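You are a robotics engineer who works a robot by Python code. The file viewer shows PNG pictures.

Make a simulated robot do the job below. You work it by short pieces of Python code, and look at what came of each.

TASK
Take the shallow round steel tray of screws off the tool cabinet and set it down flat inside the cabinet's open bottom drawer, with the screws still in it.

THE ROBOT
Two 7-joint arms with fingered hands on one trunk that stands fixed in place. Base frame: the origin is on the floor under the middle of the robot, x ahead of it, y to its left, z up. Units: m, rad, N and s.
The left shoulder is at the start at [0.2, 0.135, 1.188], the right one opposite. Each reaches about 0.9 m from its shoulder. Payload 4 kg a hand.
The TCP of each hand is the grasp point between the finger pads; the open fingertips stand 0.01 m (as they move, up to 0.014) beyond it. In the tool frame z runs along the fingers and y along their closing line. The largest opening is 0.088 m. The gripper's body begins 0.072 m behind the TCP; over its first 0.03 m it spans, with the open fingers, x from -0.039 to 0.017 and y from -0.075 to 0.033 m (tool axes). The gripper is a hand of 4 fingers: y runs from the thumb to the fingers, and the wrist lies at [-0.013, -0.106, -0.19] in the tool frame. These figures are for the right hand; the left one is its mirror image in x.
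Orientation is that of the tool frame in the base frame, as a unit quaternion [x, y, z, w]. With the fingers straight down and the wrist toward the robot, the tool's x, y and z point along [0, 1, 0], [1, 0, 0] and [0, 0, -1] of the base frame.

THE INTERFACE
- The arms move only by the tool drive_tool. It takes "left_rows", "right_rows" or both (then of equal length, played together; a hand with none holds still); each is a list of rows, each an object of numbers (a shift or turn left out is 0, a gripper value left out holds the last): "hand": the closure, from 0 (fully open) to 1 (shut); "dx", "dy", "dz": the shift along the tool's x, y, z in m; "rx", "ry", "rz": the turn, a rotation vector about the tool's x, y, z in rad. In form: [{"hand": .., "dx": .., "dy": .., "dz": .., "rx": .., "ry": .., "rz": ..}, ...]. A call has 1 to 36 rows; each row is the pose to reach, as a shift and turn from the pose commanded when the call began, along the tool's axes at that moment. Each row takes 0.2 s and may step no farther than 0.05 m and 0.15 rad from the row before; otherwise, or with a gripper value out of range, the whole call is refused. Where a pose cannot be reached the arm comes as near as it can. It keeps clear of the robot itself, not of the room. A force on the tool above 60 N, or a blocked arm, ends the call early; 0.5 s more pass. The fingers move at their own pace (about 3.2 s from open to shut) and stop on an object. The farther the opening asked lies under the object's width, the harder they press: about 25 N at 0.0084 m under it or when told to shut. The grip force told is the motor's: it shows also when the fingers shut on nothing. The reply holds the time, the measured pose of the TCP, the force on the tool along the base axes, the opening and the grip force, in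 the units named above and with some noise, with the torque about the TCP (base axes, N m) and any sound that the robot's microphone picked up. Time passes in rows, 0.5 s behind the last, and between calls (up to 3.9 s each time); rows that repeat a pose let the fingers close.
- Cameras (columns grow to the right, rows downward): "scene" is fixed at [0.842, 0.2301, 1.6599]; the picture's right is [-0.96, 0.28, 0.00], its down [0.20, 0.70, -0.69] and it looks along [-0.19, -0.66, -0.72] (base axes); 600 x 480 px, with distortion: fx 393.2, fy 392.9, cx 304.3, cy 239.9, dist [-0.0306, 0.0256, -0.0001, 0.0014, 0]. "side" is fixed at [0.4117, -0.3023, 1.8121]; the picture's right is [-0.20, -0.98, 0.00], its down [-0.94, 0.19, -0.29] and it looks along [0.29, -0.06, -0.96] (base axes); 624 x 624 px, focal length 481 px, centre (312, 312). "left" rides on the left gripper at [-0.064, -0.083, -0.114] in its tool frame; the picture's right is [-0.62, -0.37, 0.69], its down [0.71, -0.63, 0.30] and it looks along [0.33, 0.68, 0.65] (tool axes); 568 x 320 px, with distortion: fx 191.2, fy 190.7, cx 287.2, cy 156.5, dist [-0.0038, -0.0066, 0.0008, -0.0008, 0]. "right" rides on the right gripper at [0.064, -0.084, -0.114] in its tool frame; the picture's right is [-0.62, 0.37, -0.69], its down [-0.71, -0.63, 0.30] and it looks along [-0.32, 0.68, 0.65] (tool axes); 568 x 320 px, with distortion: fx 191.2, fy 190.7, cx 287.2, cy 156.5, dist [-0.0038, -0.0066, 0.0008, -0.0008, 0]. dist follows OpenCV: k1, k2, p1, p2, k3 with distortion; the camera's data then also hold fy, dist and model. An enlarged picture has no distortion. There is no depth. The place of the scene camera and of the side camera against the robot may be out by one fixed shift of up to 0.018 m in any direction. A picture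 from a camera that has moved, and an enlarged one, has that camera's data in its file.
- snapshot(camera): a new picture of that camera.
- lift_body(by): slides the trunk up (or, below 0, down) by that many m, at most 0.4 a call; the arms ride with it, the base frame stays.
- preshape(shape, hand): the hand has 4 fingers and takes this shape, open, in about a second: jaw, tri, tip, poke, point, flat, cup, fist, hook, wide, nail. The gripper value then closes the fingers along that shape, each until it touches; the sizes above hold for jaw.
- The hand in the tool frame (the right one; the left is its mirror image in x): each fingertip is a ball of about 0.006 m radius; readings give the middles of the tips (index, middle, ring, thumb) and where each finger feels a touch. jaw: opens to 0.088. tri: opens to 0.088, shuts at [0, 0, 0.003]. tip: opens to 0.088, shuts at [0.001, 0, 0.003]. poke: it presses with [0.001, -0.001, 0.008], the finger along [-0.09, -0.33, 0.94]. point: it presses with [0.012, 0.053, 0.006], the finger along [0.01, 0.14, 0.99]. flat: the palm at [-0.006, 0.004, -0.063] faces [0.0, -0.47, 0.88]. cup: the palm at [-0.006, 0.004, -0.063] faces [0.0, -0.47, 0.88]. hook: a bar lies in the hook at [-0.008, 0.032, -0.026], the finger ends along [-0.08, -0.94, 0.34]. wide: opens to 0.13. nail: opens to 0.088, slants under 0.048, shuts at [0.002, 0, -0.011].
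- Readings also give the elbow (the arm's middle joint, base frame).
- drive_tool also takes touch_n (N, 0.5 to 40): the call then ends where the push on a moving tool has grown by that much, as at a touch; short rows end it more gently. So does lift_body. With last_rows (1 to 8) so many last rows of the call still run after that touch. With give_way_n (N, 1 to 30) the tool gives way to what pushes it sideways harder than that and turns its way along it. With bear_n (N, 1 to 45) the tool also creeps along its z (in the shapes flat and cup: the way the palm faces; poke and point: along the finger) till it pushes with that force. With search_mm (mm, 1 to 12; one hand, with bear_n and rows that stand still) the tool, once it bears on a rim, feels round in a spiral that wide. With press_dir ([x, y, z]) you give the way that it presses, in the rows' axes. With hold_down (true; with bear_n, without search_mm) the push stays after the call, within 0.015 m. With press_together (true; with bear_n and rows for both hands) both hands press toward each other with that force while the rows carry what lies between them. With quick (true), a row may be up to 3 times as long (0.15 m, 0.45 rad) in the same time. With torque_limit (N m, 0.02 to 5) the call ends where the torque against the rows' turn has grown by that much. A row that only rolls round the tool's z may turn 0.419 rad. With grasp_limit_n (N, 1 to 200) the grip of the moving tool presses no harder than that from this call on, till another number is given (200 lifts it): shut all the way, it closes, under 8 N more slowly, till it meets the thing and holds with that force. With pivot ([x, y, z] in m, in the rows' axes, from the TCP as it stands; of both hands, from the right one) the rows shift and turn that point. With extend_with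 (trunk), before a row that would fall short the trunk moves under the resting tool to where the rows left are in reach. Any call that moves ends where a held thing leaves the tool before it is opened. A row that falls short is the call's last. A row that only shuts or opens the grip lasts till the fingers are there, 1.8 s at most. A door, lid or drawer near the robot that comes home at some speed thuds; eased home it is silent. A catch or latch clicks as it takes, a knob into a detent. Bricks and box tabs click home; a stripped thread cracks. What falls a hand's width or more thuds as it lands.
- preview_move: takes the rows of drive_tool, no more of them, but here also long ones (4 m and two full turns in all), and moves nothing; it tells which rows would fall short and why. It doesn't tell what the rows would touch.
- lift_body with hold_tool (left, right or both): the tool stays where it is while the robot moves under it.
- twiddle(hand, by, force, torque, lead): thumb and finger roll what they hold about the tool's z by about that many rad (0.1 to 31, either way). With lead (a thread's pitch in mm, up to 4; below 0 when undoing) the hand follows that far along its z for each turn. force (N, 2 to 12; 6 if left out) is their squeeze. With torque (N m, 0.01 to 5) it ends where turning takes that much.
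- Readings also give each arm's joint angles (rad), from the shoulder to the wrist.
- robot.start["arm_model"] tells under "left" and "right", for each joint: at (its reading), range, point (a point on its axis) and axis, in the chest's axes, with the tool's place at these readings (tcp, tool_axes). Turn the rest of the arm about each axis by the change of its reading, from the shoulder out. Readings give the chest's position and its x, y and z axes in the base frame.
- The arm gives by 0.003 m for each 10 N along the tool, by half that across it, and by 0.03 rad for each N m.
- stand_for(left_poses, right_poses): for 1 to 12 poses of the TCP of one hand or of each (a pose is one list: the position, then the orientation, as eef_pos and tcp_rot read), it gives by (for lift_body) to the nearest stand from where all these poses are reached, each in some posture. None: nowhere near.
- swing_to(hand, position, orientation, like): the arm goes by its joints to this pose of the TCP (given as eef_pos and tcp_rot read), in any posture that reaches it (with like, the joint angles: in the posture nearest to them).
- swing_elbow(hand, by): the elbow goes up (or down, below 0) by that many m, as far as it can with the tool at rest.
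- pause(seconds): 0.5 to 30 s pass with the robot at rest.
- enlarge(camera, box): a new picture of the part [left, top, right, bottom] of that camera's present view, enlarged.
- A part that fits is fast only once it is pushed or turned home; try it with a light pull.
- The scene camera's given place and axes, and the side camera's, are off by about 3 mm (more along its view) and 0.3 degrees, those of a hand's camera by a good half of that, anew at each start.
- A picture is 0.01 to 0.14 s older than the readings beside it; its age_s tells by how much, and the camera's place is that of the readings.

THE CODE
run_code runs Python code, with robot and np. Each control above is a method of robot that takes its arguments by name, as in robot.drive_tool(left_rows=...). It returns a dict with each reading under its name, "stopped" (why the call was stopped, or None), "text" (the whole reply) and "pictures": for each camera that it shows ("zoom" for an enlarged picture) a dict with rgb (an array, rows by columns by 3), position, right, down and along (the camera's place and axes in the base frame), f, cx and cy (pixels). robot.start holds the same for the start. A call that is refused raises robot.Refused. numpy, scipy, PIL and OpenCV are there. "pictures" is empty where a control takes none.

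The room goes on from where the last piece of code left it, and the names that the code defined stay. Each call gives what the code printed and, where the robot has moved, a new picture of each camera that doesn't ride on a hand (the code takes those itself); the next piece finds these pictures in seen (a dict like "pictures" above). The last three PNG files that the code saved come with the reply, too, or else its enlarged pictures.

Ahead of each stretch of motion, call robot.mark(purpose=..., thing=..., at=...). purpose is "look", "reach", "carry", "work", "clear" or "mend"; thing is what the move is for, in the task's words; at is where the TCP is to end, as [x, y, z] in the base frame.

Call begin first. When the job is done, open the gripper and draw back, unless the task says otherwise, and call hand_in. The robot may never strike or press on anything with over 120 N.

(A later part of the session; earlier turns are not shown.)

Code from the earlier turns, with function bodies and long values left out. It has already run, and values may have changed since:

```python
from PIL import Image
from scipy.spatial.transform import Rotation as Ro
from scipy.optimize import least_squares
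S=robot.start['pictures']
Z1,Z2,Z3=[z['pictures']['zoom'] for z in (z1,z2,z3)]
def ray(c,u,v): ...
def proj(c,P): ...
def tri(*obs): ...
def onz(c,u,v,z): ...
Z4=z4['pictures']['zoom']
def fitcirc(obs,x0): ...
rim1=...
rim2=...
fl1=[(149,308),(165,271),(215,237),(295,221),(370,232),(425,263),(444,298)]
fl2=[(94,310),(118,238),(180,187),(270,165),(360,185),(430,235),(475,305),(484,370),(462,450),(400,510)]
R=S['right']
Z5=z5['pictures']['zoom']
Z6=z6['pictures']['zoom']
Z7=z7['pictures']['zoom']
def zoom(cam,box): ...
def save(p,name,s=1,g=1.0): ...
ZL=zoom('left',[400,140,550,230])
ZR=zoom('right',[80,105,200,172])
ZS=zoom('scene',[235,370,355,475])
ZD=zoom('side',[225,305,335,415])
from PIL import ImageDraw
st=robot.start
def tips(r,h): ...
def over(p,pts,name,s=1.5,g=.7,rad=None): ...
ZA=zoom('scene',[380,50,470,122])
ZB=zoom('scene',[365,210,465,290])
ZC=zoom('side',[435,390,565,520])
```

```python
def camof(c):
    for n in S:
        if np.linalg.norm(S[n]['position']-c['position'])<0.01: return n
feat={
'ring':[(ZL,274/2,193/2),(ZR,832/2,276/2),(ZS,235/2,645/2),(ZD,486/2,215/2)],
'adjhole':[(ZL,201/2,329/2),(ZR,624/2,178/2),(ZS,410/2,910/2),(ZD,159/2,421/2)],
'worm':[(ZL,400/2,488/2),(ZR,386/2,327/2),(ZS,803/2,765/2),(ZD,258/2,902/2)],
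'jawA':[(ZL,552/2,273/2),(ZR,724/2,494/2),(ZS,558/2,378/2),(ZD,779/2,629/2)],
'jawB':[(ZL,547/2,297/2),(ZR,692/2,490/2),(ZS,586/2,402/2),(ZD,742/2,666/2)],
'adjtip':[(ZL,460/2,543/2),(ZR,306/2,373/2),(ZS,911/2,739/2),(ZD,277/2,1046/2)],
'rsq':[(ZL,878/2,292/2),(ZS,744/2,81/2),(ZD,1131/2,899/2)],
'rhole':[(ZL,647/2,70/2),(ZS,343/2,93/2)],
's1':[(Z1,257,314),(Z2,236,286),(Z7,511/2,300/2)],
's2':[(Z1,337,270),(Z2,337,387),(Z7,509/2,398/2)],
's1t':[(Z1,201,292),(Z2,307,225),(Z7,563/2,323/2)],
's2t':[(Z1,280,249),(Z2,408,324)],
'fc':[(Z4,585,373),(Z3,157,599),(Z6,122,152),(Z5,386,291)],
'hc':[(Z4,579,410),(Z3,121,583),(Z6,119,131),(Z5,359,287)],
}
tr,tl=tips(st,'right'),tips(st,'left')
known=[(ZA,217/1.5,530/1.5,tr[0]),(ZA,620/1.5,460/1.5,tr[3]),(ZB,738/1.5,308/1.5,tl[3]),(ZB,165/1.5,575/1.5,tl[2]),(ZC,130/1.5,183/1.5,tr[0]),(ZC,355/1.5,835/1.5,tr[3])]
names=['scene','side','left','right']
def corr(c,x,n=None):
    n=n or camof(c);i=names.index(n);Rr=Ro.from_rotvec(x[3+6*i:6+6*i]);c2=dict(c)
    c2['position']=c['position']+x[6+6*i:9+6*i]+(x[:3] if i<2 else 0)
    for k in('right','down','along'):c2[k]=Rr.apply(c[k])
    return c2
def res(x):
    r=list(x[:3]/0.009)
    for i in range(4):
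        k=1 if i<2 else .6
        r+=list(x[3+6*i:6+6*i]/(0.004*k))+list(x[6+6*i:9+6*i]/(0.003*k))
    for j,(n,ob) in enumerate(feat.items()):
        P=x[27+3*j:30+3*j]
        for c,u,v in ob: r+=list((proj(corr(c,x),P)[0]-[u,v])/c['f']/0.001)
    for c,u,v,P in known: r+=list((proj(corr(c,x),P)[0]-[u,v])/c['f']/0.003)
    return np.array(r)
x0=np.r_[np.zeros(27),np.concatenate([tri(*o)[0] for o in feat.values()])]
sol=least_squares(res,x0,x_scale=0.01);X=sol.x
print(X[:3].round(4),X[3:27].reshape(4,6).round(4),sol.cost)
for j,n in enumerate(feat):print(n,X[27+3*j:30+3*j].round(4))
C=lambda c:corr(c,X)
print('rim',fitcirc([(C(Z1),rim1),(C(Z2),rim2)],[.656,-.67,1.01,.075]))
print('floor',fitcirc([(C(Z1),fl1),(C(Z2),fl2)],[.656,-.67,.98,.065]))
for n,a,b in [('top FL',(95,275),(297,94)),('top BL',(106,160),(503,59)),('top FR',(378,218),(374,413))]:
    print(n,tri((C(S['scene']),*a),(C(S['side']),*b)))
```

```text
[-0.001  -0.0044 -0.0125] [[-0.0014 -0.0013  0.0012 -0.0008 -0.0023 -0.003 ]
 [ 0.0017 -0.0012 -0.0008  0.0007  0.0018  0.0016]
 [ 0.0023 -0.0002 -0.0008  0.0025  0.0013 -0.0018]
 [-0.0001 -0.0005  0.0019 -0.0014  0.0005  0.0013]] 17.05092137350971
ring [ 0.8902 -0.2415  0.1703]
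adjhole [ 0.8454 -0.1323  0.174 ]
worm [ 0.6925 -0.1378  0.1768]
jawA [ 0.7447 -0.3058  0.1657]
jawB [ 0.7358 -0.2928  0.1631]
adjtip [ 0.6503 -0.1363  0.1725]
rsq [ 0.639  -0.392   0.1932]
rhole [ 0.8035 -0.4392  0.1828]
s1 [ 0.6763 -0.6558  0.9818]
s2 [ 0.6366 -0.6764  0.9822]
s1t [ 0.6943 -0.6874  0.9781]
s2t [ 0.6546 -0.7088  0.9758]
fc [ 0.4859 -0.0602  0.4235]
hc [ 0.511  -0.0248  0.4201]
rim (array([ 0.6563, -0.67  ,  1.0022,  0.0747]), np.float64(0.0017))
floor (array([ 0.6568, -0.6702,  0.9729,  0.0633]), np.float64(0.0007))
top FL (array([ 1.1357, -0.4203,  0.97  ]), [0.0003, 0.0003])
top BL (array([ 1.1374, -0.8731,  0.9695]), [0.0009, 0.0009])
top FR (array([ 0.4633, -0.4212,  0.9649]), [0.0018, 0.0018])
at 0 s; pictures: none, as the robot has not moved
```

```python
sc,sd=C(S['scene']),C(S['side'])
for n,a,b in [('desk corner',(398,316),(317,463)),('lamp elbow',(375,157),(553,452)),('base plate corner',(404,381),(317,496)),('chest corner R',(481,256),(283,546)),('bench corner',(66,336),(260,97))]:
    print(n,tri((sc,*a),(sd,*b)))
print('desk corner R cam',tri((C(R),190/2,370/2),(sc,398,316)))
zf=0.163
print('floor far-front',onz(C(Z3),139,152,zf),onz(C(Z6),350,93,zf),'far back',onz(C(Z4),95,270,zf),'near back',onz(C(Z4),444,172,zf))
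print('rail near',tri((C(Z4),555,369),(C(Z3),180,582),(C(Z6),143,166)))
print('top handle near corner',tri((C(ZR),950/2,388/2),(C(Z3),478,453)),tri((C(ZR),950/2,388/2),(sc,364,241)))
print('mat corner', onz(C(Z1),1141/2,33/2,0.969), [onz(C(Z1),1139/2,69/2,z) for z in(0.955,0.958,0.961)])
def fk(h,q,chest=np.array([.201,0,1.187])):
    m=st['arm_model'][h];Rm=np.eye(3);t=np.zeros(3);pts=[]
    for i in range(7):
        p=np.array(m['point'][i]);a=np.array(m['axis'][i]);a=a/np.linalg.norm(a)
        pts.append(Rm@p+t+chest)
        Ri=Ro.from_rotvec(a*(q[i]-m['at'][i])).as_matrix()
        t=Rm@(p-Ri@p)+t;Rm=Rm@Ri
    return Rm@np.array(m['tcp'])+t+chest,Ro.from_matrix(Rm@np.array(m['tool_axes']).T),np.array(pts)
def ik(h,P,Rt,q0,cz=1.187,w=0.01):
    rg=np.array(st['arm_model'][h]['range']);ch=np.array([.201,0,cz])
    def f(q):
        p,r,_=fk(h,q,ch);return np.r_[p-P,0.3*(r*Rt.inv()).as_rotvec(),w*(q-q0)]
    s=least_squares(f,np.clip(q0,rg[:,0]+1e-3,rg[:,1]-1e-3),bounds=(rg[:,0],rg[:,1]));return s.x,np.linalg.norm(s.fun[:6]),fk(h,s.x,ch)[2]
def ori(az,al):
    az,al=np.radians([az,al]);o=np.array([np.cos(az),np.sin(az),0]);up=np.array([0,0,1.])
    y=o*np.cos(al)-up*np.sin(al);z=-o*np.sin(al)-up*np.cos(al)
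    return Ro.from_matrix(np.stack([np.cross(y,z),y,z],1))
from scipy.spatial.transform import Slerp
TC=np.array([.6565,-.670,0])
p0=np.array(st['right_eef_pos'])
for az in (70,90,110,130,-180,-210):
    q=np.array(st['right_joint angles']);P=TC+[.068*np.cos(np.radians(az)),.068*np.sin(np.radians(az)),.987]
    for s in np.linspace(0,1,15):
        q,e,pts=ik('right',p0+(P-p0)*s,ori(az*s,35*s),q)
    print(az,q.round(2),round(e,4),pts[3].round(3),pts[5].round(3))
```

```text
desk corner (array([ 0.4011, -0.3115,  0.6511]), [0.0014, 0.0014])
lamp elbow (array([ 0.339 , -0.7156,  0.9295]), [0.0006, 0.0006])
base plate corner (array([ 0.2983, -0.2927,  0.1789]), [0.0037, 0.0037])
chest corner R (array([ 0.2927, -0.2316,  0.9722]), [0.0016, 0.0016])
bench corner (array([ 1.2275, -0.3471,  0.8744]), [0.001, 0.001])
desk corner R cam (array([ 0.4009, -0.3119,  0.6505]), [0.0015, 0.0015])
floor far-front [ 1.1015 -0.0777  0.163 ] [ 1.0988 -0.0776  0.163 ] far back [ 1.0996 -0.4795  0.163 ] near back [ 0.5061 -0.4847  0.163 ]
rail near (array([ 0.5027, -0.0814,  0.3748]), [0.0067, 0.0025, 0.0046])
top handle near corner (array([ 0.5113, -0.3835,  0.9231]), [0.0009, 0.0009]) (array([ 0.5093, -0.3852,  0.9291]), [0.0007, 0.0007])
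mat corner [ 0.4697 -0.8686  0.969 ] [array([ 0.4677, -0.8751,  0.955 ]), array([ 0.4693, -0.8703,  0.958 ]), array([ 0.4709, -0.8655,  0.961 ])]
70 [ 0.78  1.3   0.18  0.55 -0.14  1.32 -1.92] 0.0007 [ 0.457 -0.382  1.251] [ 0.698 -0.589  1.203]
90 [ 0.86  1.15  0.25  0.88 -0.22  1.16 -2.23] 0.0002 [ 0.431 -0.389  1.304] [ 0.669 -0.58   1.203]
110 [ 0.95  1.07  0.33  1.05 -0.31  1.09 -2.55] 0.0001 [ 0.404 -0.399  1.328] [ 0.638 -0.581  1.203]
130 [ 1.04  1.05  0.4   1.13 -0.39  1.07 -2.89] 0.0001 [ 0.379 -0.412  1.337] [ 0.608 -0.593  1.203]
-180 [ 0.76  1.15 -0.49  0.95  0.45  1.15  1.97] 0.0002 [ 0.437 -0.382  1.307] [ 0.566 -0.657  1.203]
-210 [ 0.66  1.07 -0.49  1.13  0.47  1.08  2.51] 0.0002 [ 0.452 -0.351  1.332] [ 0.585 -0.614  1.203]
at 0 s; pictures: none, as the robot has not moved
```

```python
cmd={h:(np.array(st[h+'_eef_pos']),Ro.from_quat(st[h+'_tcp_rot'])) for h in('left','right')}
def mkrows(h,poses,hand=None):
    P0,R0=cmd[h];rows=[]
    for i,(P,Rr) in enumerate(poses):
        d=R0.inv().apply(P-P0);r=(R0.inv()*Rr).as_rotvec()
        row=dict(zip(('dx','dy','dz','rx','ry','rz'),map(float,np.r_[d,r])))
        if hand is not None: row['hand']=float(hand[i] if np.ndim(hand) else hand)
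        rows.append(row)
    return rows
sm=lambda s:s*s*(3-2*s)
def line(h,P,Rr,n,via=None,ease=sm):
    P0,R0=cmd[h];sl=Slerp([0,1],Ro.concatenate([R0,Rr]));P=np.array(P,float);out=[]
    for i in range(1,n+1):
        s=min(1,ease(i/n))
        p=P0+(P-P0)*s if via is None else (1-s)**2*P0+2*s*(1-s)*np.array(via)+s*s*P
        out.append((p,sl(s)))
    return out
def show(r,h='right'):
    print('stopped:',r['stopped'])
    for k,v in r.items():
        if k not in('text','pictures','stopped') and (k.startswith(h) or not k.startswith(('left','right'))): print(' ',k,v)
def drive(right=None,left=None,hand=None,**kw):
    a={}
    if right:a['right_rows']=mkrows('right',right,hand)
    if left:a['left_rows']=mkrows('left',left)
    r=robot.drive_tool(**a,**kw)
    for h,p in(('right',right),('left',left)):
        if p: cmd[h]=p[-1] if not r['stopped'] else (np.array(r[h+'_eef_pos']),Ro.from_quat(r[h+'_tcp_rot']))
    show(r);return r
Rg=ori(90,33)
pre=np.array([.654,-.596,1.045])
path=line('right',pre,Rg,18,via=[.62,-.58,1.2])
print(robot.preview_move(right_rows=mkrows('right',path,0.64))['text'])
print(robot.stand_for(right_poses=[[.62,-.197,.192,*Rg.as_quat()]])['text'])
q=np.array([0.86,1.15,0.25,0.88,-0.22,1.16,-2.23])
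for P,cz in [([.65,-.4,1.06],1.187),([.62,-.197,1.03],1.187),([.62,-.197,.85],1.187),([.62,-.197,.68],1.187),([.62,-.197,.192],.787)]:
    q,e,pts=ik('right',np.array(P),Rg,q,cz);print(q.round(2),round(e,4),pts[3].round(3),pts[5].round(3))
```

```text
every row is in reach
right fingertips at the last pose, as now bent (base frame): [[0.649, -0.555, 1.019], [0.663, -0.555, 1.017], [0.677, -0.553, 1.02], [0.654, -0.638, 1.074]]
by: -0.5
[ 0.7   0.69  0.3   1.57 -0.16  0.94 -1.94] 0.0006 [ 0.404 -0.292  1.442] [ 0.663 -0.386  1.277]
[ 0.36  0.55  0.31  1.97 -0.15  0.66 -1.54] 0.0005 [ 0.408 -0.201  1.476] [ 0.633 -0.183  1.247]
[ 0.24  0.96  0.16  1.92 -0.22  0.28 -1.51] 0.0003 [ 0.509 -0.203  1.363] [ 0.633 -0.183  1.067]
[ 0.19  1.41  0.1   1.62 -0.23  0.13 -1.52] 0.0002 [ 0.555 -0.2    1.209] [ 0.633 -0.183  0.897]
[ 0.19  1.66  0.1   1.36 -0.24  0.15 -1.53] 0.0002 [ 0.55  -0.199  0.72 ] [ 0.632 -0.182  0.409]
at 0 s; pictures: scene, side
```

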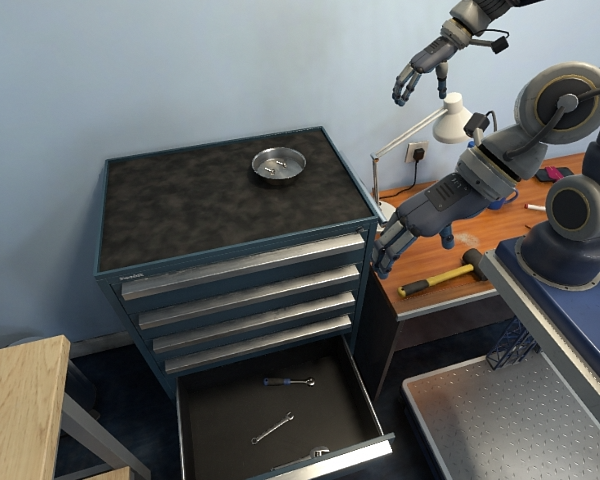

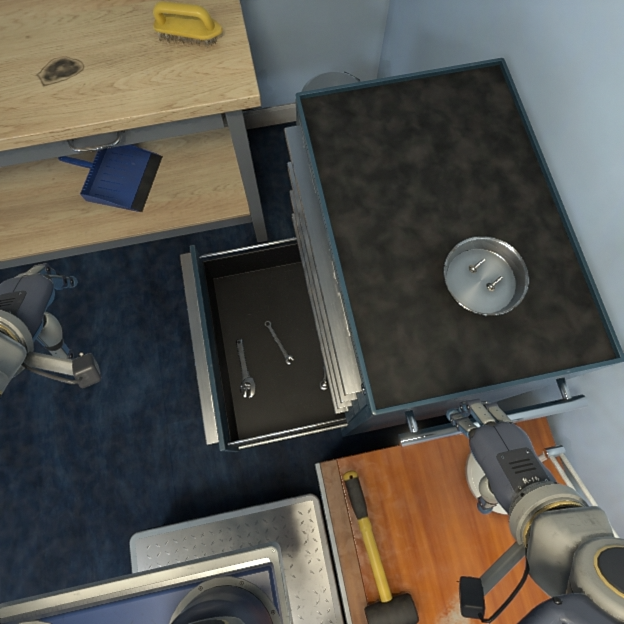

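```python
robot.mark(purpose='reach',thing='shallow round steel tray of screws',at=[.654,-.602,.987])
pre=np.array([.654,-.598,1.035])
path=line('right',pre,Rg,18,via=[.63,-.585,1.19])
r=drive(right=path,hand=np.minimum(0.66,np.linspace(0.05,0.8,18)))
print(r['text'])
ZA=zoom('scene',[225,95,345,195]);ZC=zoom('side',[415,215,545,345]);ZH=robot.snapshot(camera='right')['pictures']['right']
th=np.linspace(0,2*np.pi,60)
rimP=np.stack([TC[0]+.075*np.cos(th),TC[1]+.075*np.sin(th),0*th+1.002],1)
over(C(ZA),tips(r,'right'),'a.png',rad=.006);over(C(ZC),tips(r,'right'),'l.png',rad=.006);over(ZH,np.r_[rimP,tips(r,'right')],'r.png',s=2)
```

```text
stopped: None
  time_s 4.5
  right_eef_pos [0.6546, -0.5979, 1.037]
  right_tcp_rot [0.0, 0.959, -0.282, 0.003]
  right_wrist_force [0.0, -0.4, 0.3]
  right_moment [0.01, 0.01, -0.01]
  right_finger_gap 0.0285
  right_grasp_force 0.0
  right_shape jaw
  right_fingertips [[0.0053, 0.0213, 0.0036], [-0.0094, 0.0204, 0.0031], [-0.0232, 0.0214, -0.0011], [-0.0002, -0.0217, 0.0027]]
  right_joint angles [0.88, 1.073, 0.283, 0.867, -0.199, 1.267, -2.243]
  right_elbow [0.4228, -0.387, 1.3313]
  right joints allow a turn about the tool's z of [6.283, -1.047]
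  trunk travel left (down, up) [-0.643, 0.127]
  chest position [0.2014, -0.0006, 1.187]
  chest axes [[1.0, 0.0, -0.0014], [0.0, 1.0, 0.0005], [0.0014, -0.0005, 1.0]]
time_s: 4.5
left_eef_pos: [0.6162, -0.0596, 1.2718]
left_tcp_rot: [0.707, 0.707, -0.001, -0.002]
left_wrist_force: [-0.1, 0.0, 0.1]
left_moment: [0.0, -0.01, -0.01]
left_finger_gap: 0.0876
left_grasp_force: 0.1
left_shape: jaw
left_fingertips: [[-0.0049, 0.0492, 0.002], [0.008, 0.0497, 0.0027], [0.0239, 0.0501, 0.0], [0.0002, -0.0497, 0.0]]
left_joint angles: [-0.545, 0.031, -0.014, 1.923, -0.508, 0.677, 0.85]
left_elbow: [0.2421, 0.1117, 1.5479]
right_eef_pos: [0.6546, -0.5979, 1.037]
right_tcp_rot: [0.0, 0.959, -0.282, 0.003]
right_wrist_force: [0.0, -0.4, 0.3]
right_moment: [0.01, 0.01, -0.01]
right_finger_gap: 0.0285
right_grasp_force: 0.0
right_shape: jaw
right_fingertips: [[0.0053, 0.0213, 0.0036], [-0.0094, 0.0204, 0.0031], [-0.0232, 0.0214, -0.0011], [-0.0002, -0.0217, 0.0027]]
right_joint angles: [0.88, 1.073, 0.283, 0.867, -0.199, 1.267, -2.243]
right_elbow: [0.4228, -0.387, 1.3313]
right joints allow a turn about the tool's z of: [6.283, -1.047]
trunk travel left (down, up): [-0.643, 0.127]
chest position: [0.2014, -0.0006, 1.187]
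chest axes: [[1.0, 0.0, -0.0014], [0.0, 1.0, 0.0005], [0.0014, -0.0005, 1.0]]
at 4 s; pictures: scene, side, a.png, l.png, r.png
```

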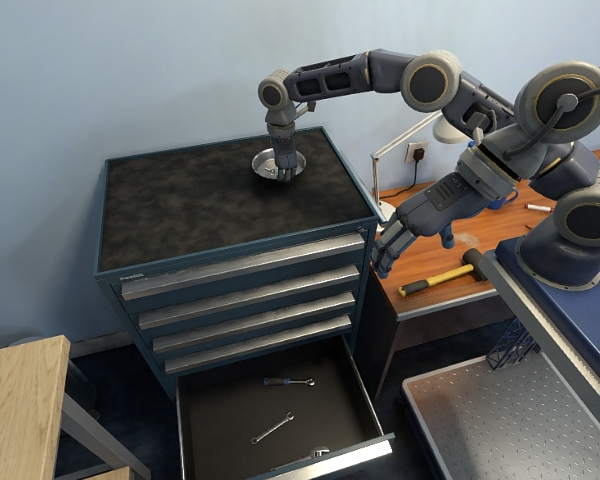

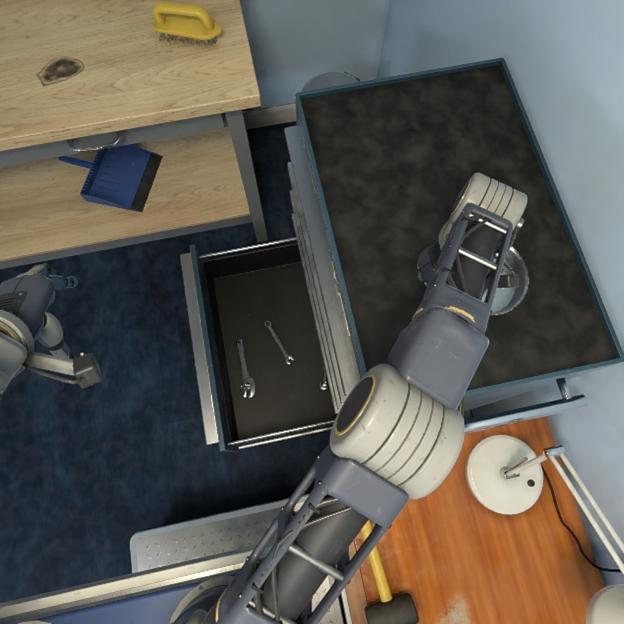

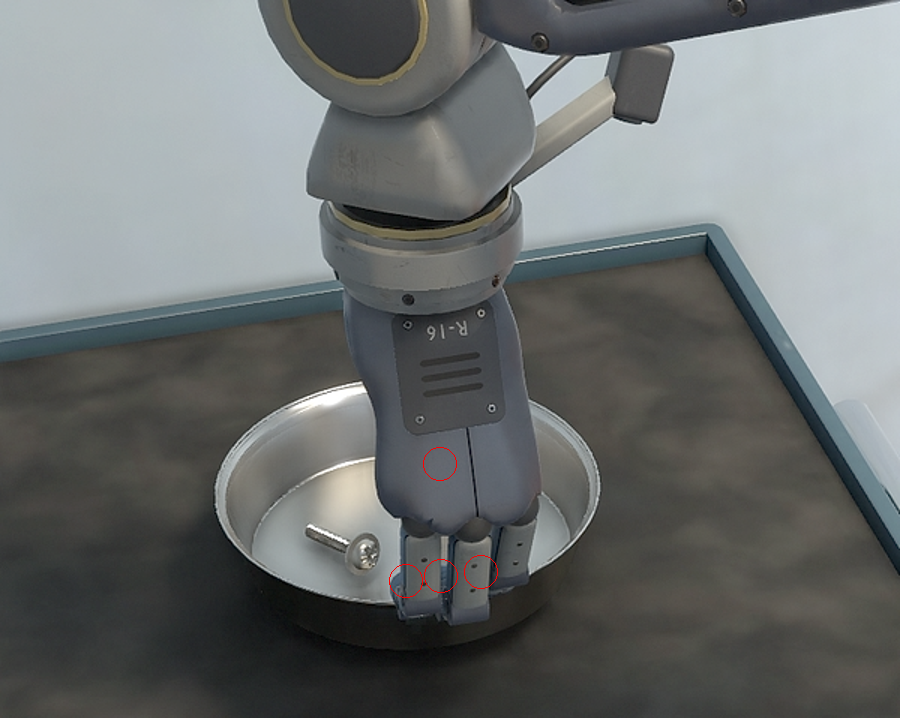

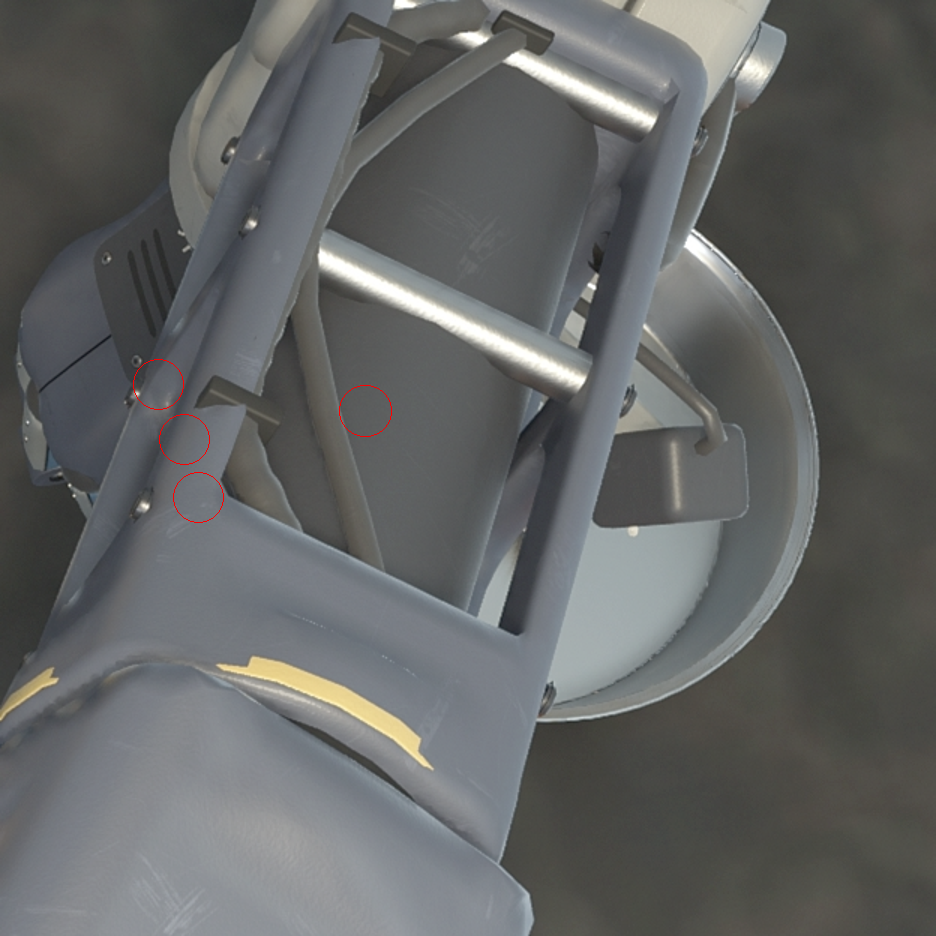

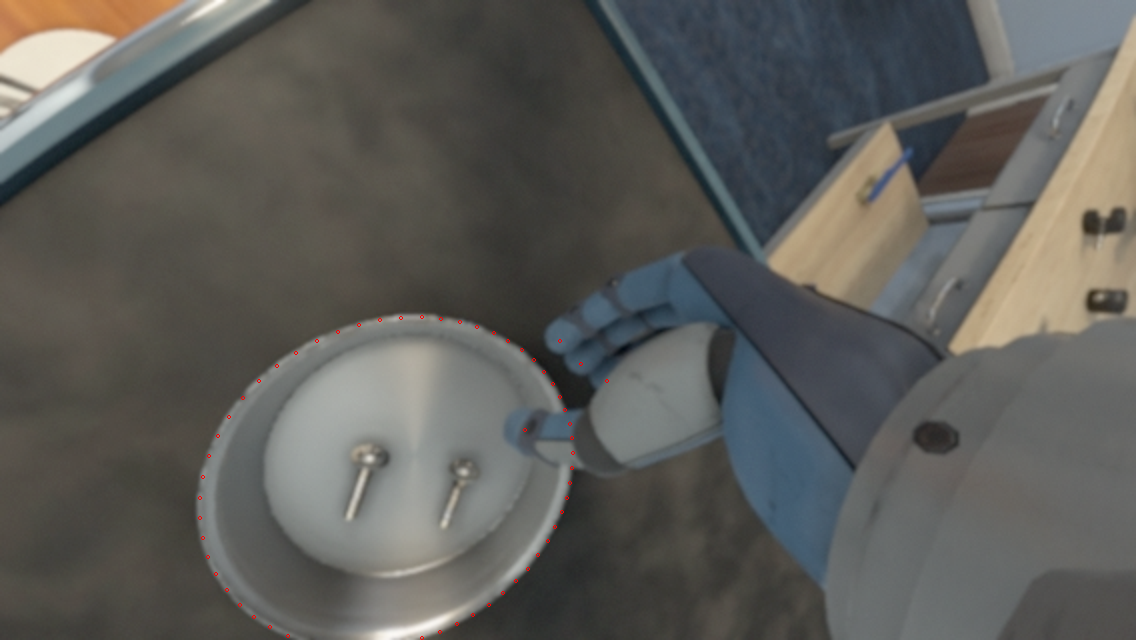

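```python
ZF=zoom('right',[230,125,390,245])
over(ZF,tips(r,'right'),'r.png',s=2,rad=.006)
ZG=zoom('scene',[255,150,315,195]);over(C(ZG),tips(r,'right'),'a.png',rad=.006)
print(tips(r,'right'))
```

```text
[[ 0.64935689 -0.58194805  1.02241285]
 [ 0.66405223 -0.58240925  1.02340507]
 [ 0.67782948 -0.57927159  1.02647464]
 [ 0.6547788  -0.61760712  1.04647721]]
at 4 s; pictures: r.png, a.png
```

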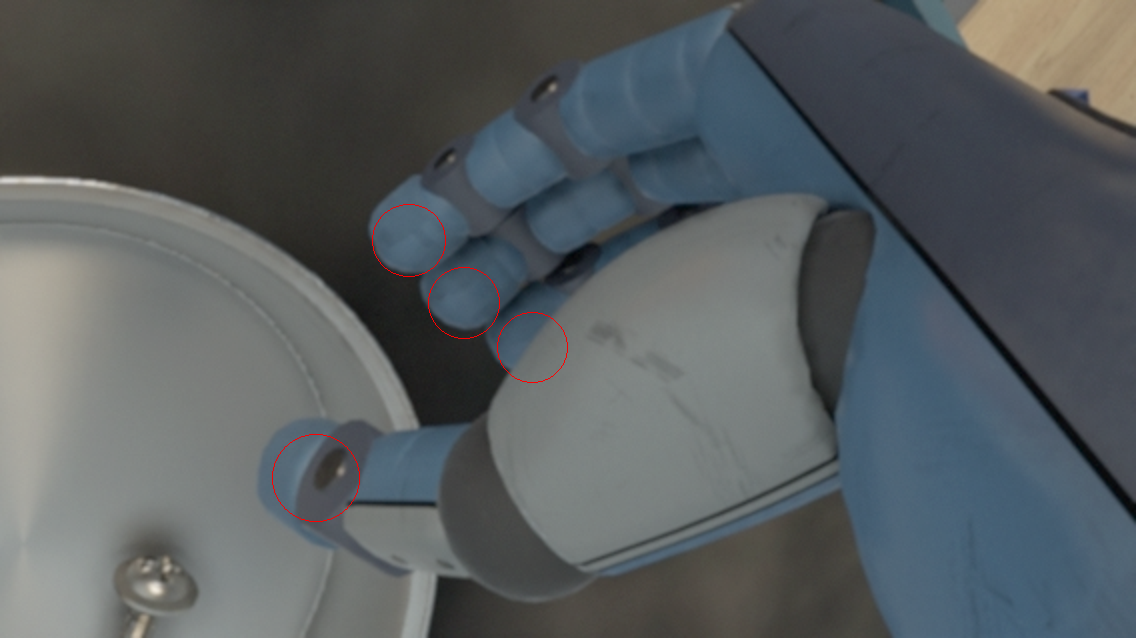

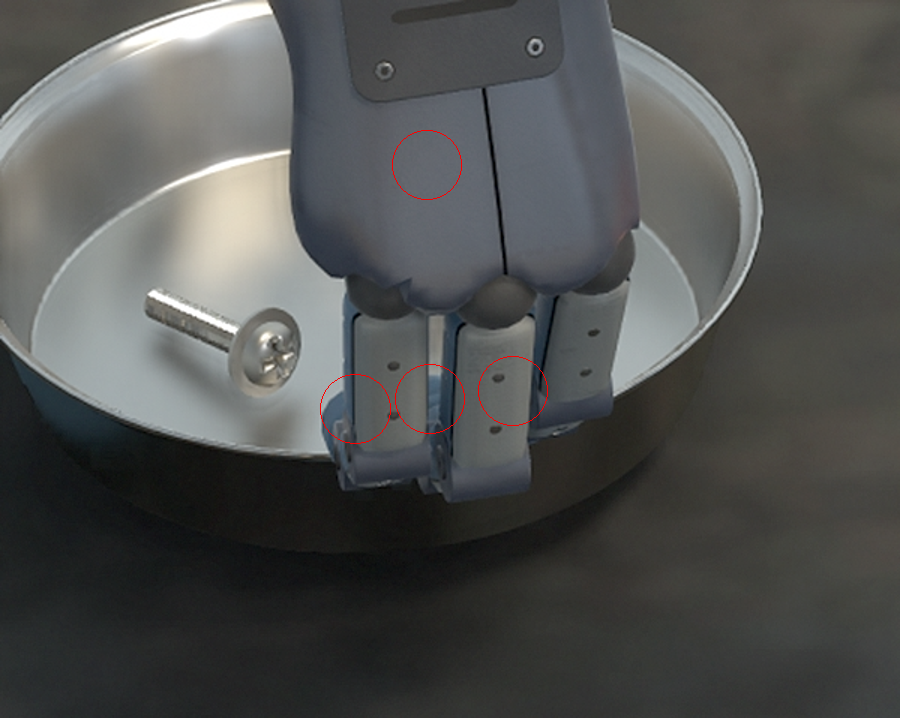

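```python
Pm,Rm=np.array(r['right_eef_pos']),Ro.from_quat(r['right_tcp_rot'])
def ontoolx(c,u,v,x):
    o,d=ray(c,u,v);o=Rm.inv().apply(o-Pm);d=Rm.inv().apply(d);p=o+d*(x-o[0])/d[0];return p.round(4),Rm.apply(p).round(4)
for n,u,v,xs in[('idx tip',409,237,[.005]),('DIP',446,160,[.0125]),('PIP',544,89,[.0135]),('th IP',331,468,[.007,.010,.013]),('th MCP',530,510,[0,.005,.01])]:
    for x in xs: print(n,ontoolx(ZF,u/2,v/2,x))
print('s1',tri((ZH,463/2,463/2),(Z7,511/2,300/2)),'s2',tri((ZH,370/2,448/2),(Z7,509/2,398/2)))
rimH=[(197,500),(215,425),(270,365),(340,326),(420,313),(490,329),(545,375),(572,470),(545,545),(490,603),(420,639),(260,620),(213,565)]
print(fitcirc([(ZH,[(u/2,v/2) for u,v in rimH]),(C(Z1),rim1),(C(Z2),rim2)],[.656,-.67,1.0,.075]))
```

```text
idx tip (array([0.005 , 0.0229, 0.0048]), array([-0.0049,  0.0166, -0.0165]))
DIP (array([ 0.0125,  0.0287, -0.0078]), array([-0.0125,  0.0283, -0.0091]))
PIP (array([ 0.0135,  0.0356, -0.0267]), array([-0.0136,  0.0444,  0.0032]))
th IP (array([ 0.007 , -0.0273, -0.0125]), array([-0.0071, -0.0162,  0.0253]))
th IP (array([ 0.01  , -0.0303, -0.0179]), array([-0.0102, -0.0158,  0.0313]))
th IP (array([ 0.013 , -0.0332, -0.0232]), array([-0.0132, -0.0154,  0.0374]))
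th MCP (array([ 0.    , -0.0311, -0.0411]), array([-0.0003, -0.0039,  0.0514]))
th MCP (array([ 0.005 , -0.0352, -0.0468]), array([-0.0053, -0.0043,  0.0583]))
th MCP (array([ 0.01  , -0.0392, -0.0525]), array([-0.0104, -0.0046,  0.0653]))
s1 (array([ 0.6736, -0.6553,  0.983 ]), [0.0004, 0.0004]) s2 (array([ 0.6342, -0.6755,  0.9834]), [0.0005, 0.0005])
(array([ 0.6559, -0.6698,  1.0024,  0.075 ]), np.float64(0.002))
at 4 s; pictures: none, as the robot has not moved
```

```python
cmd['right']=(np.array([.6543,-.598,1.0362]),cmd['right'][1])
Rg=ori(90,38);G=np.array([.654,-.601,.9855])
r=drive(right=line('right',G,Rg,8,via=[.654,-.592,.995],ease=lambda s:s),touch_n=4)
if not r['stopped']:
    r=drive(right=[cmd['right']]*3,hand=1.0)
ZF=zoom('right',[170,110,390,300]);save(ZF,'r.png',2,.7)
ZG=zoom('scene',[235,125,325,197]);save(ZG,'a.png',1.5,.6)
```

```text
stopped: None
  time_s 7.3
  right_eef_pos [0.6534, -0.6007, 0.9853]
  right_tcp_rot [0.0, 0.946, -0.325, 0.002]
  right_wrist_force [0.1, -0.2, -1.2]
  right_moment [0.02, -0.01, -0.02]
  right_finger_gap 0.0285
  right_grasp_force 0.1
  right_shape jaw
  right_fingertips [[0.0053, 0.0213, 0.0036], [-0.0094, 0.0204, 0.0031], [-0.0232, 0.0214, -0.0011], [-0.0002, -0.0217, 0.0027]]
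  right_joint angles [0.857, 1.094, 0.237, 0.991, -0.251, 1.066, -2.196]
  right_elbow [0.4275, -0.3868, 1.3195]
  right joints allow a turn about the tool's z of [6.283, -1.222]
  trunk travel left (down, up) [-0.643, 0.127]
  chest position [0.2014, -0.0006, 1.187]
  chest axes [[1.0, 0.0, -0.0014], [0.0, 1.0, 0.0005], [0.0014, -0.0005, 1.0]]
stopped: None
  time_s 9.3
  right_eef_pos [0.6547, -0.6006, 0.9848]
  right_tcp_rot [0.0, 0.946, -0.323, 0.002]
  right_wrist_force [0.9, -0.6, 0.0]
  right_mean force [0.34, -0.03, 0.22]
  right_moment [0.13, -0.02, 0.07]
  right_finger_gap 0.0
  right_grasp_force 25.5
  right_shape jaw
  right_fingertips [[0.0065, 0.0046, 0.004], [-0.0084, 0.0044, 0.0026], [-0.0241, -0.0016, 0.0003], [0.001, -0.0063, 0.0025]]
  right_touch [[0.0056, 0.0009, 0.005], [-0.0091, 0.0012, 0.0046], [-0.0218, -0.0041, 0.0008], [0.0009, -0.0033, 0.0026]]
  right_joint angles [0.857, 1.098, 0.241, 0.986, -0.25, 1.072, -2.199]
  right_elbow [0.4272, -0.3849, 1.3203]
  right joints allow a turn about the tool's z of [6.283, -1.222]
  trunk travel left (down, up) [-0.643, 0.127]
  chest position [0.2015, -0.0007, 1.1869]
  chest axes [[1.0, 0.0, -0.0015], [0.0, 1.0, 0.0006], [0.0015, -0.0006, 1.0]]
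at 9 s; pictures: scene, side, r.png, a.png
```

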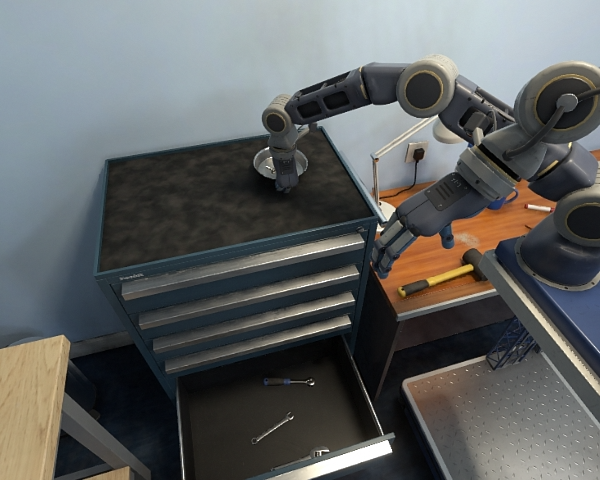

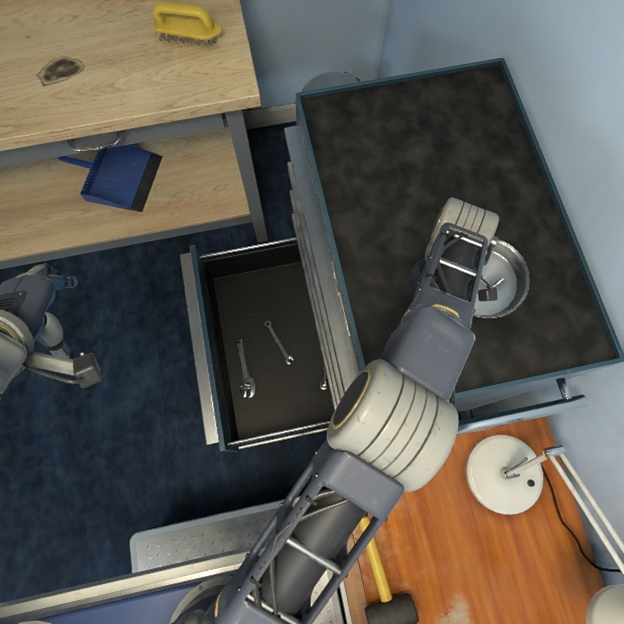

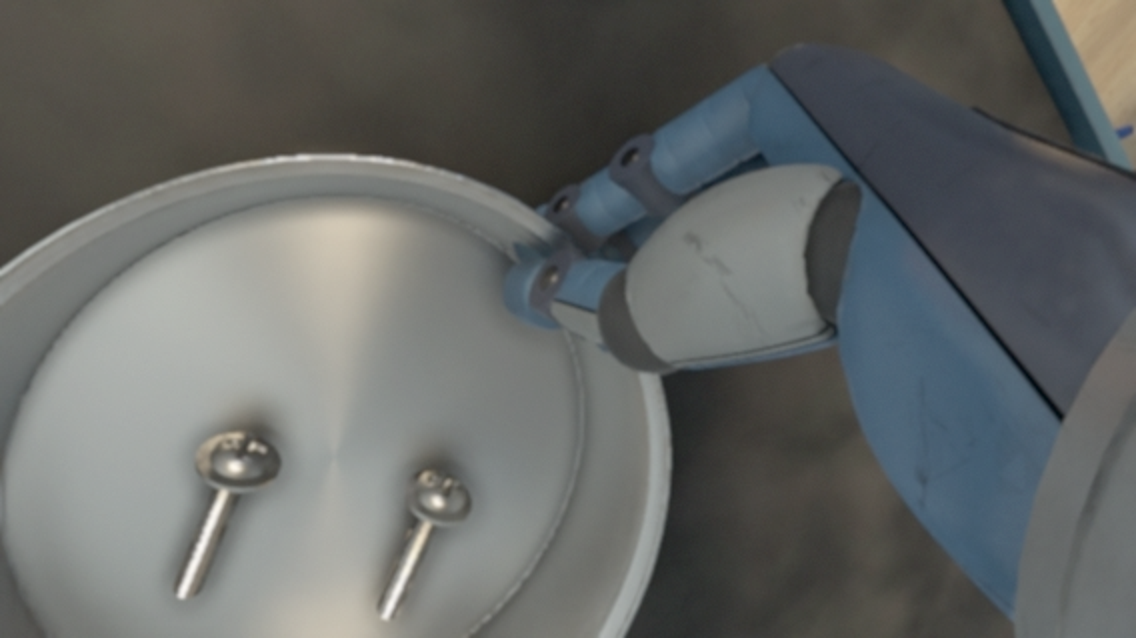

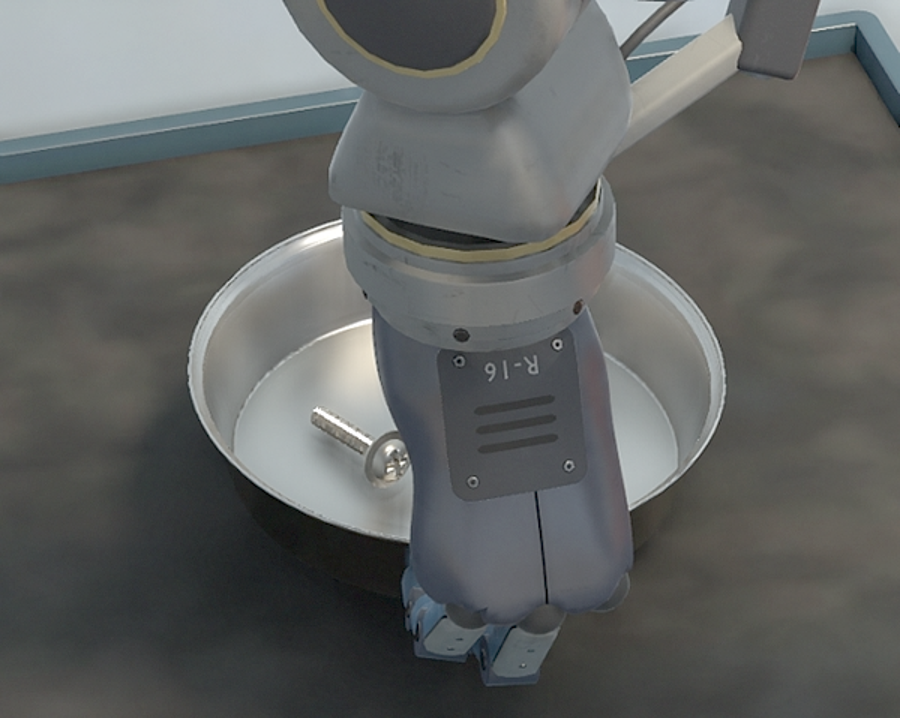

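```python
H0=robot.snapshot(camera='right')['pictures']['right'];rg0=r
robot.mark(purpose='carry',thing='shallow round steel tray of screws',at=[.62,-.197,.19])
r=drive(right=line('right',G+[0,0,.04],Rg,8,ease=lambda s:s),touch_n=12)
H1=robot.snapshot(camera='right')['pictures']['right']
Image.fromarray(np.vstack([H0['rgb'],H1['rgb']])).resize((1136,1280),Image.BICUBIC).save('r.png')
ZG=zoom('scene',[225,110,335,198]);save(ZG,'a.png',1.5,.6)
```

```text
stopped: None
  time_s 11.4
  right_eef_pos [0.6541, -0.6003, 1.0256]
  right_tcp_rot [-0.001, 0.945, -0.326, -0.001]
  right_wrist_force [0.5, 0.1, -2.2]
  right_moment [0.23, -0.04, -0.03]
  right_finger_gap 0.0
  right_grasp_force 25.0
  right_shape jaw
  right_fingertips [[0.0041, 0.0041, 0.0032], [-0.0078, 0.0048, 0.0019], [-0.0221, -0.0012, 0.0001], [0.0003, -0.005, 0.003]]
  right_touch [[0.0049, 0.0024, 0.0053], [-0.0057, 0.0011, 0.0053], [-0.0206, -0.0054, 0.0005], [0.0011, -0.0024, -0.0009]]
  right_joint angles [0.855, 1.04, 0.244, 0.974, -0.246, 1.14, -2.199]
  right_elbow [0.4195, -0.3755, 1.3393]
  right joints allow a turn about the tool's z of [6.283, -1.222]
  trunk travel left (down, up) [-0.643, 0.127]
  chest position [0.2015, -0.0007, 1.1869]
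  chest axes [[1.0, 0.0, -0.0015], [0.0, 1.0, 0.0006], [0.0015, -0.0006, 1.0]]
at 11 s; pictures: scene, side, r.png, a.png
```

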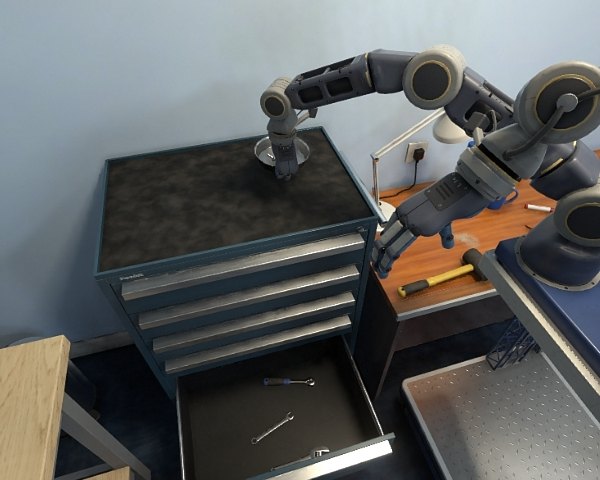

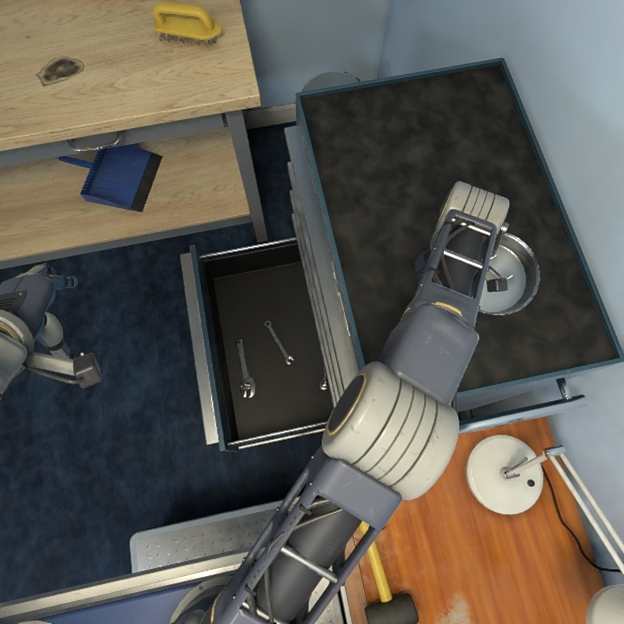

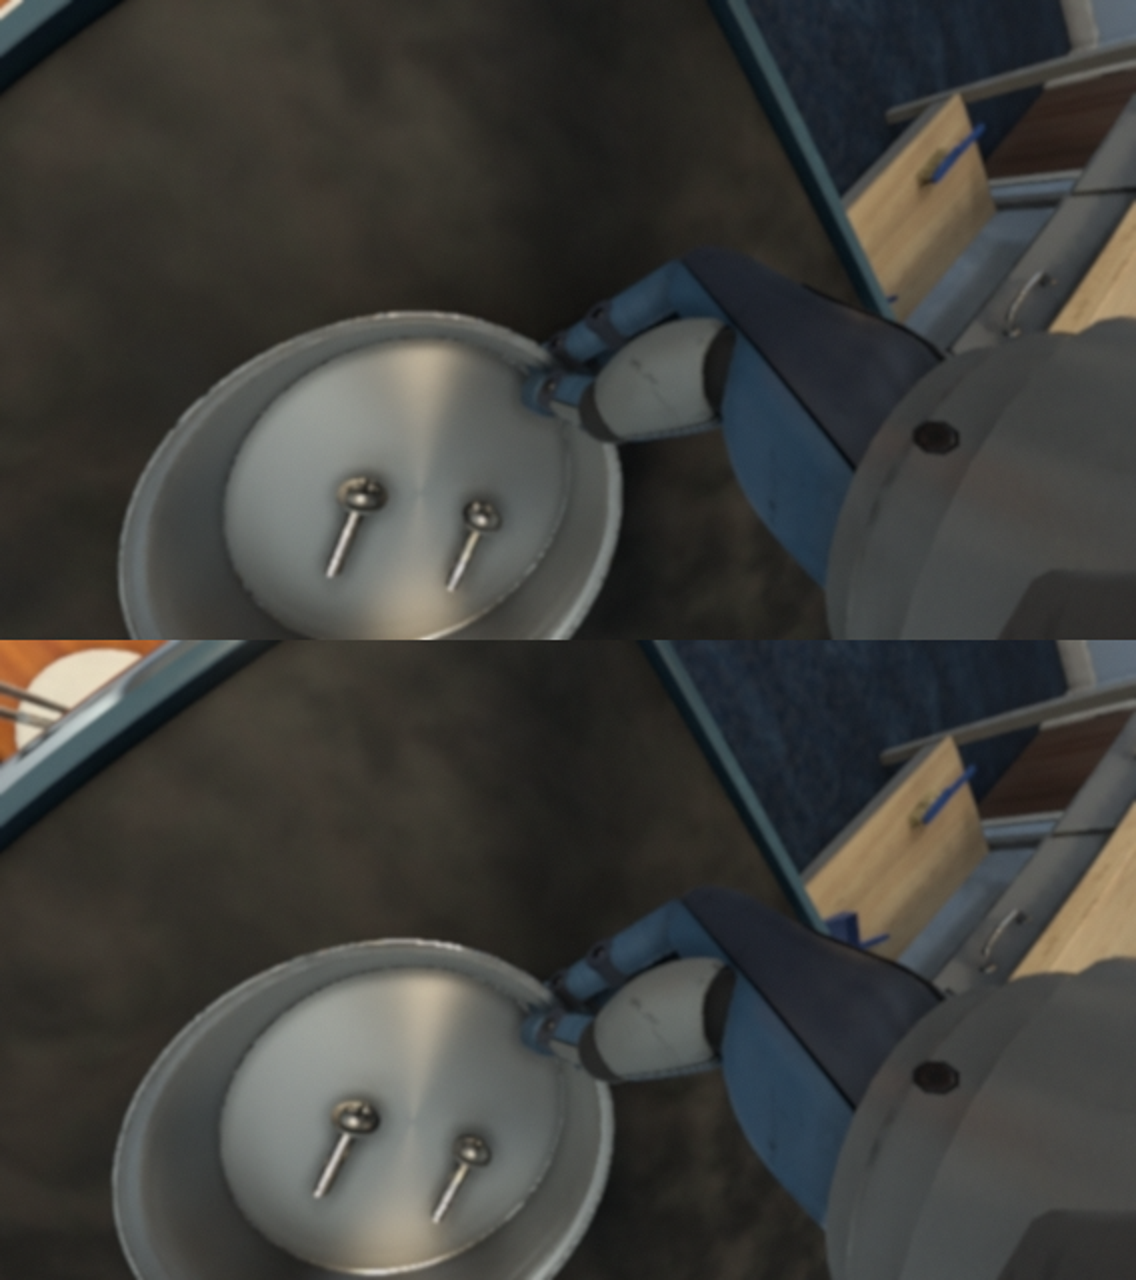

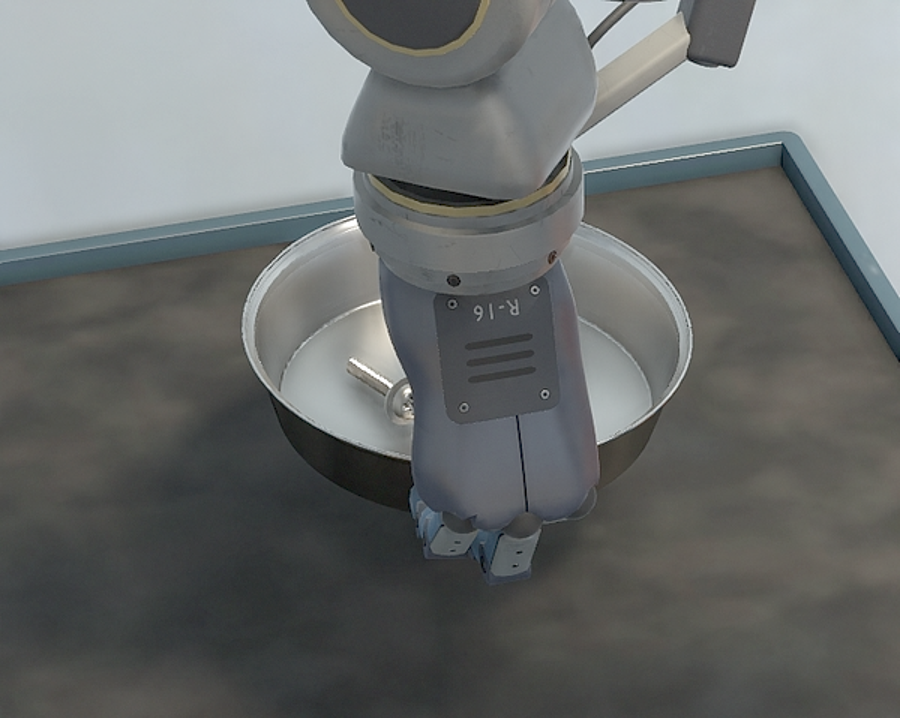

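```python
def fittray(obs,x0):
    def f(x):
        n=Ro.from_rotvec([x[3],x[4],0]).apply([0,0,1.]);out=[]
        for c,pts,rad,h in obs:
            c0=x[:3]+n*h
            for u,v in pts:
                o,d=ray(c,u,v);P=o+d*((c0-o)@n)/(d@n);out.append(np.linalg.norm(P-c0)-rad)
        return out
    s=least_squares(f,np.r_[x0,0,0]);return s.x[:3].round(4),np.degrees(s.x[3:]).round(1),np.abs(s.fun).max().round(4)
hv=lambda p,o=0:[(u/2,(v-o)/2) for u,v in p]
r0=[(118,560),(140,470),(200,392),(300,330),(410,310),(500,328),(622,490),(605,580),(570,638),(135,635)]
f0=[(224,510),(250,425),(320,360),(420,337),(490,352),(570,470),(545,560),(480,620),(270,610)]
r1=[(112,1185),(135,1095),(195,1018),(295,958),(405,938),(500,958),(613,1125),(595,1210),(545,1278),(138,1275)]
f1=[(220,1135),(245,1055),(320,988),(415,967),(485,985),(562,1100),(535,1185),(470,1247),(375,1274),(265,1235)]
print(fittray([(H0,hv(r0),.075,.0295),(H0,hv(f0),.0634,0)],[.65,-.67,.97]))
print(fittray([(H1,hv(r1,640),.075,.0295),(H1,hv(f1,640),.0634,0)],[.65,-.67,1.01]))
sr=[(u/1.5,v/1.5) for u,v in[(241,325),(270,262),(345,217),(590,224),(660,270),(693,340),(665,402),(610,440),(400,458),(310,422),(260,375)]]
print(fittray([(H1,hv(r1,640),.075,.0295),(H1,hv(f1,640),.0634,0),(C(ZG),sr,.075,.0295)],[.65,-.67,1.01]))
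print('camera box',[onz(C(ZC),u/1.5,v/1.5,1.185) for u,v in[(595,527),(748,518),(743,425)]])
Rc=ori(90,41)
from scipy.interpolate import CubicSpline
def spline(pts,n):
    pts=np.array(pts,float);d=np.r_[0,np.cumsum(np.linalg.norm(np.diff(pts,axis=0),axis=1))]
    cs=CubicSpline(d,pts,bc_type='natural');t=np.arange(n)+.5
    v=np.minimum(1,np.minimum(t,n-t)/6);v=sm(v);s=np.cumsum(v)/v.sum()
    return cs(s*d[-1])
pp=spline([cmd['right'][0],[.650,-.52,1.05],[.640,-.36,1.055],[.630,-.24,1.035],[.625,-.19,.97],[.624,-.185,.88],[.624,-.187,.78],[.624,-.188,.70]],36)
sl=Slerp([0,1],Ro.concatenate([cmd['right'][1],Rc]))
pathR=[(p,sl(min(1,(i+1)/8))) for i,p in enumerate(pp)]
pathL=line('left',[.60,.17,1.2717],cmd['left'][1],14);pathL+=[pathL[-1]]*22
print(pp.round(3))
print(robot.preview_move(right_rows=mkrows('right',pathR),left_rows=mkrows('left',pathL))['text'])
ring=np.stack([.615+.075*np.cos(th),-.274+.075*np.sin(th),0*th+.168],1)
over(C(Z3),np.r_[ring,[[.622+a,-.206+b,.17] for a in(-.013,.032) for b in(0,.035,.055)]],'a.png',s=1.5)
```

```text
(array([ 0.6525, -0.6717,  0.9745]), array([-2. , -5.5]), np.float64(0.0013))
(array([ 0.6476, -0.6677,  1.0102]), array([-3.1, -3.8]), np.float64(0.0018))
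(array([ 0.6473, -0.6678,  1.0128]), array([-1.9, -2.9]), np.float64(0.0034))
camera box [array([ 0.5788, -0.5957,  1.185 ]), array([ 0.5747, -0.6245,  1.185 ]), array([ 0.5928, -0.6297,  1.185 ])]
[[ 0.654 -0.601  1.026]
 [ 0.654 -0.597  1.027]
 [ 0.653 -0.588  1.03 ]
 [ 0.653 -0.574  1.035]
 [ 0.652 -0.555  1.041]
 [ 0.651 -0.532  1.047]
 [ 0.649 -0.509  1.052]
 [ 0.648 -0.486  1.055]
 [ 0.647 -0.462  1.056]
 [ 0.645 -0.438  1.057]
 [ 0.644 -0.414  1.056]
 [ 0.642 -0.39   1.056]
 [ 0.64  -0.365  1.055]
 [ 0.639 -0.341  1.055]
 [ 0.637 -0.316  1.054]
 [ 0.635 -0.291  1.052]
 [ 0.633 -0.268  1.047]
 [ 0.631 -0.246  1.039]
 [ 0.629 -0.227  1.025]
 [ 0.627 -0.21   1.007]
 [ 0.626 -0.197  0.987]
 [ 0.625 -0.188  0.964]
 [ 0.624 -0.184  0.94 ]
 [ 0.624 -0.183  0.916]
 [ 0.624 -0.184  0.892]
 [ 0.624 -0.186  0.868]
 [ 0.624 -0.186  0.844]
 [ 0.624 -0.187  0.82 ]
 [ 0.624 -0.187  0.796]
 [ 0.624 -0.187  0.772]
 [ 0.624 -0.187  0.748]
 [ 0.624 -0.188  0.728]
 [ 0.624 -0.188  0.713]
 [ 0.624 -0.188  0.704]
 [ 0.624 -0.188  0.7  ]
 [ 0.624 -0.188  0.7  ]]
every row is in reach
left fingertips at the last pose, as now bent (base frame): [[0.648, 0.165, 1.27], [0.649, 0.179, 1.269], [0.649, 0.193, 1.272], [0.549, 0.17, 1.271]]
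right fingertips at the last pose, as now bent (base frame): [[0.619, -0.187, 0.695], [0.632, -0.186, 0.697], [0.646, -0.188, 0.702], [0.623, -0.194, 0.702]]
at 11 s; pictures: scene, side, a.png
```

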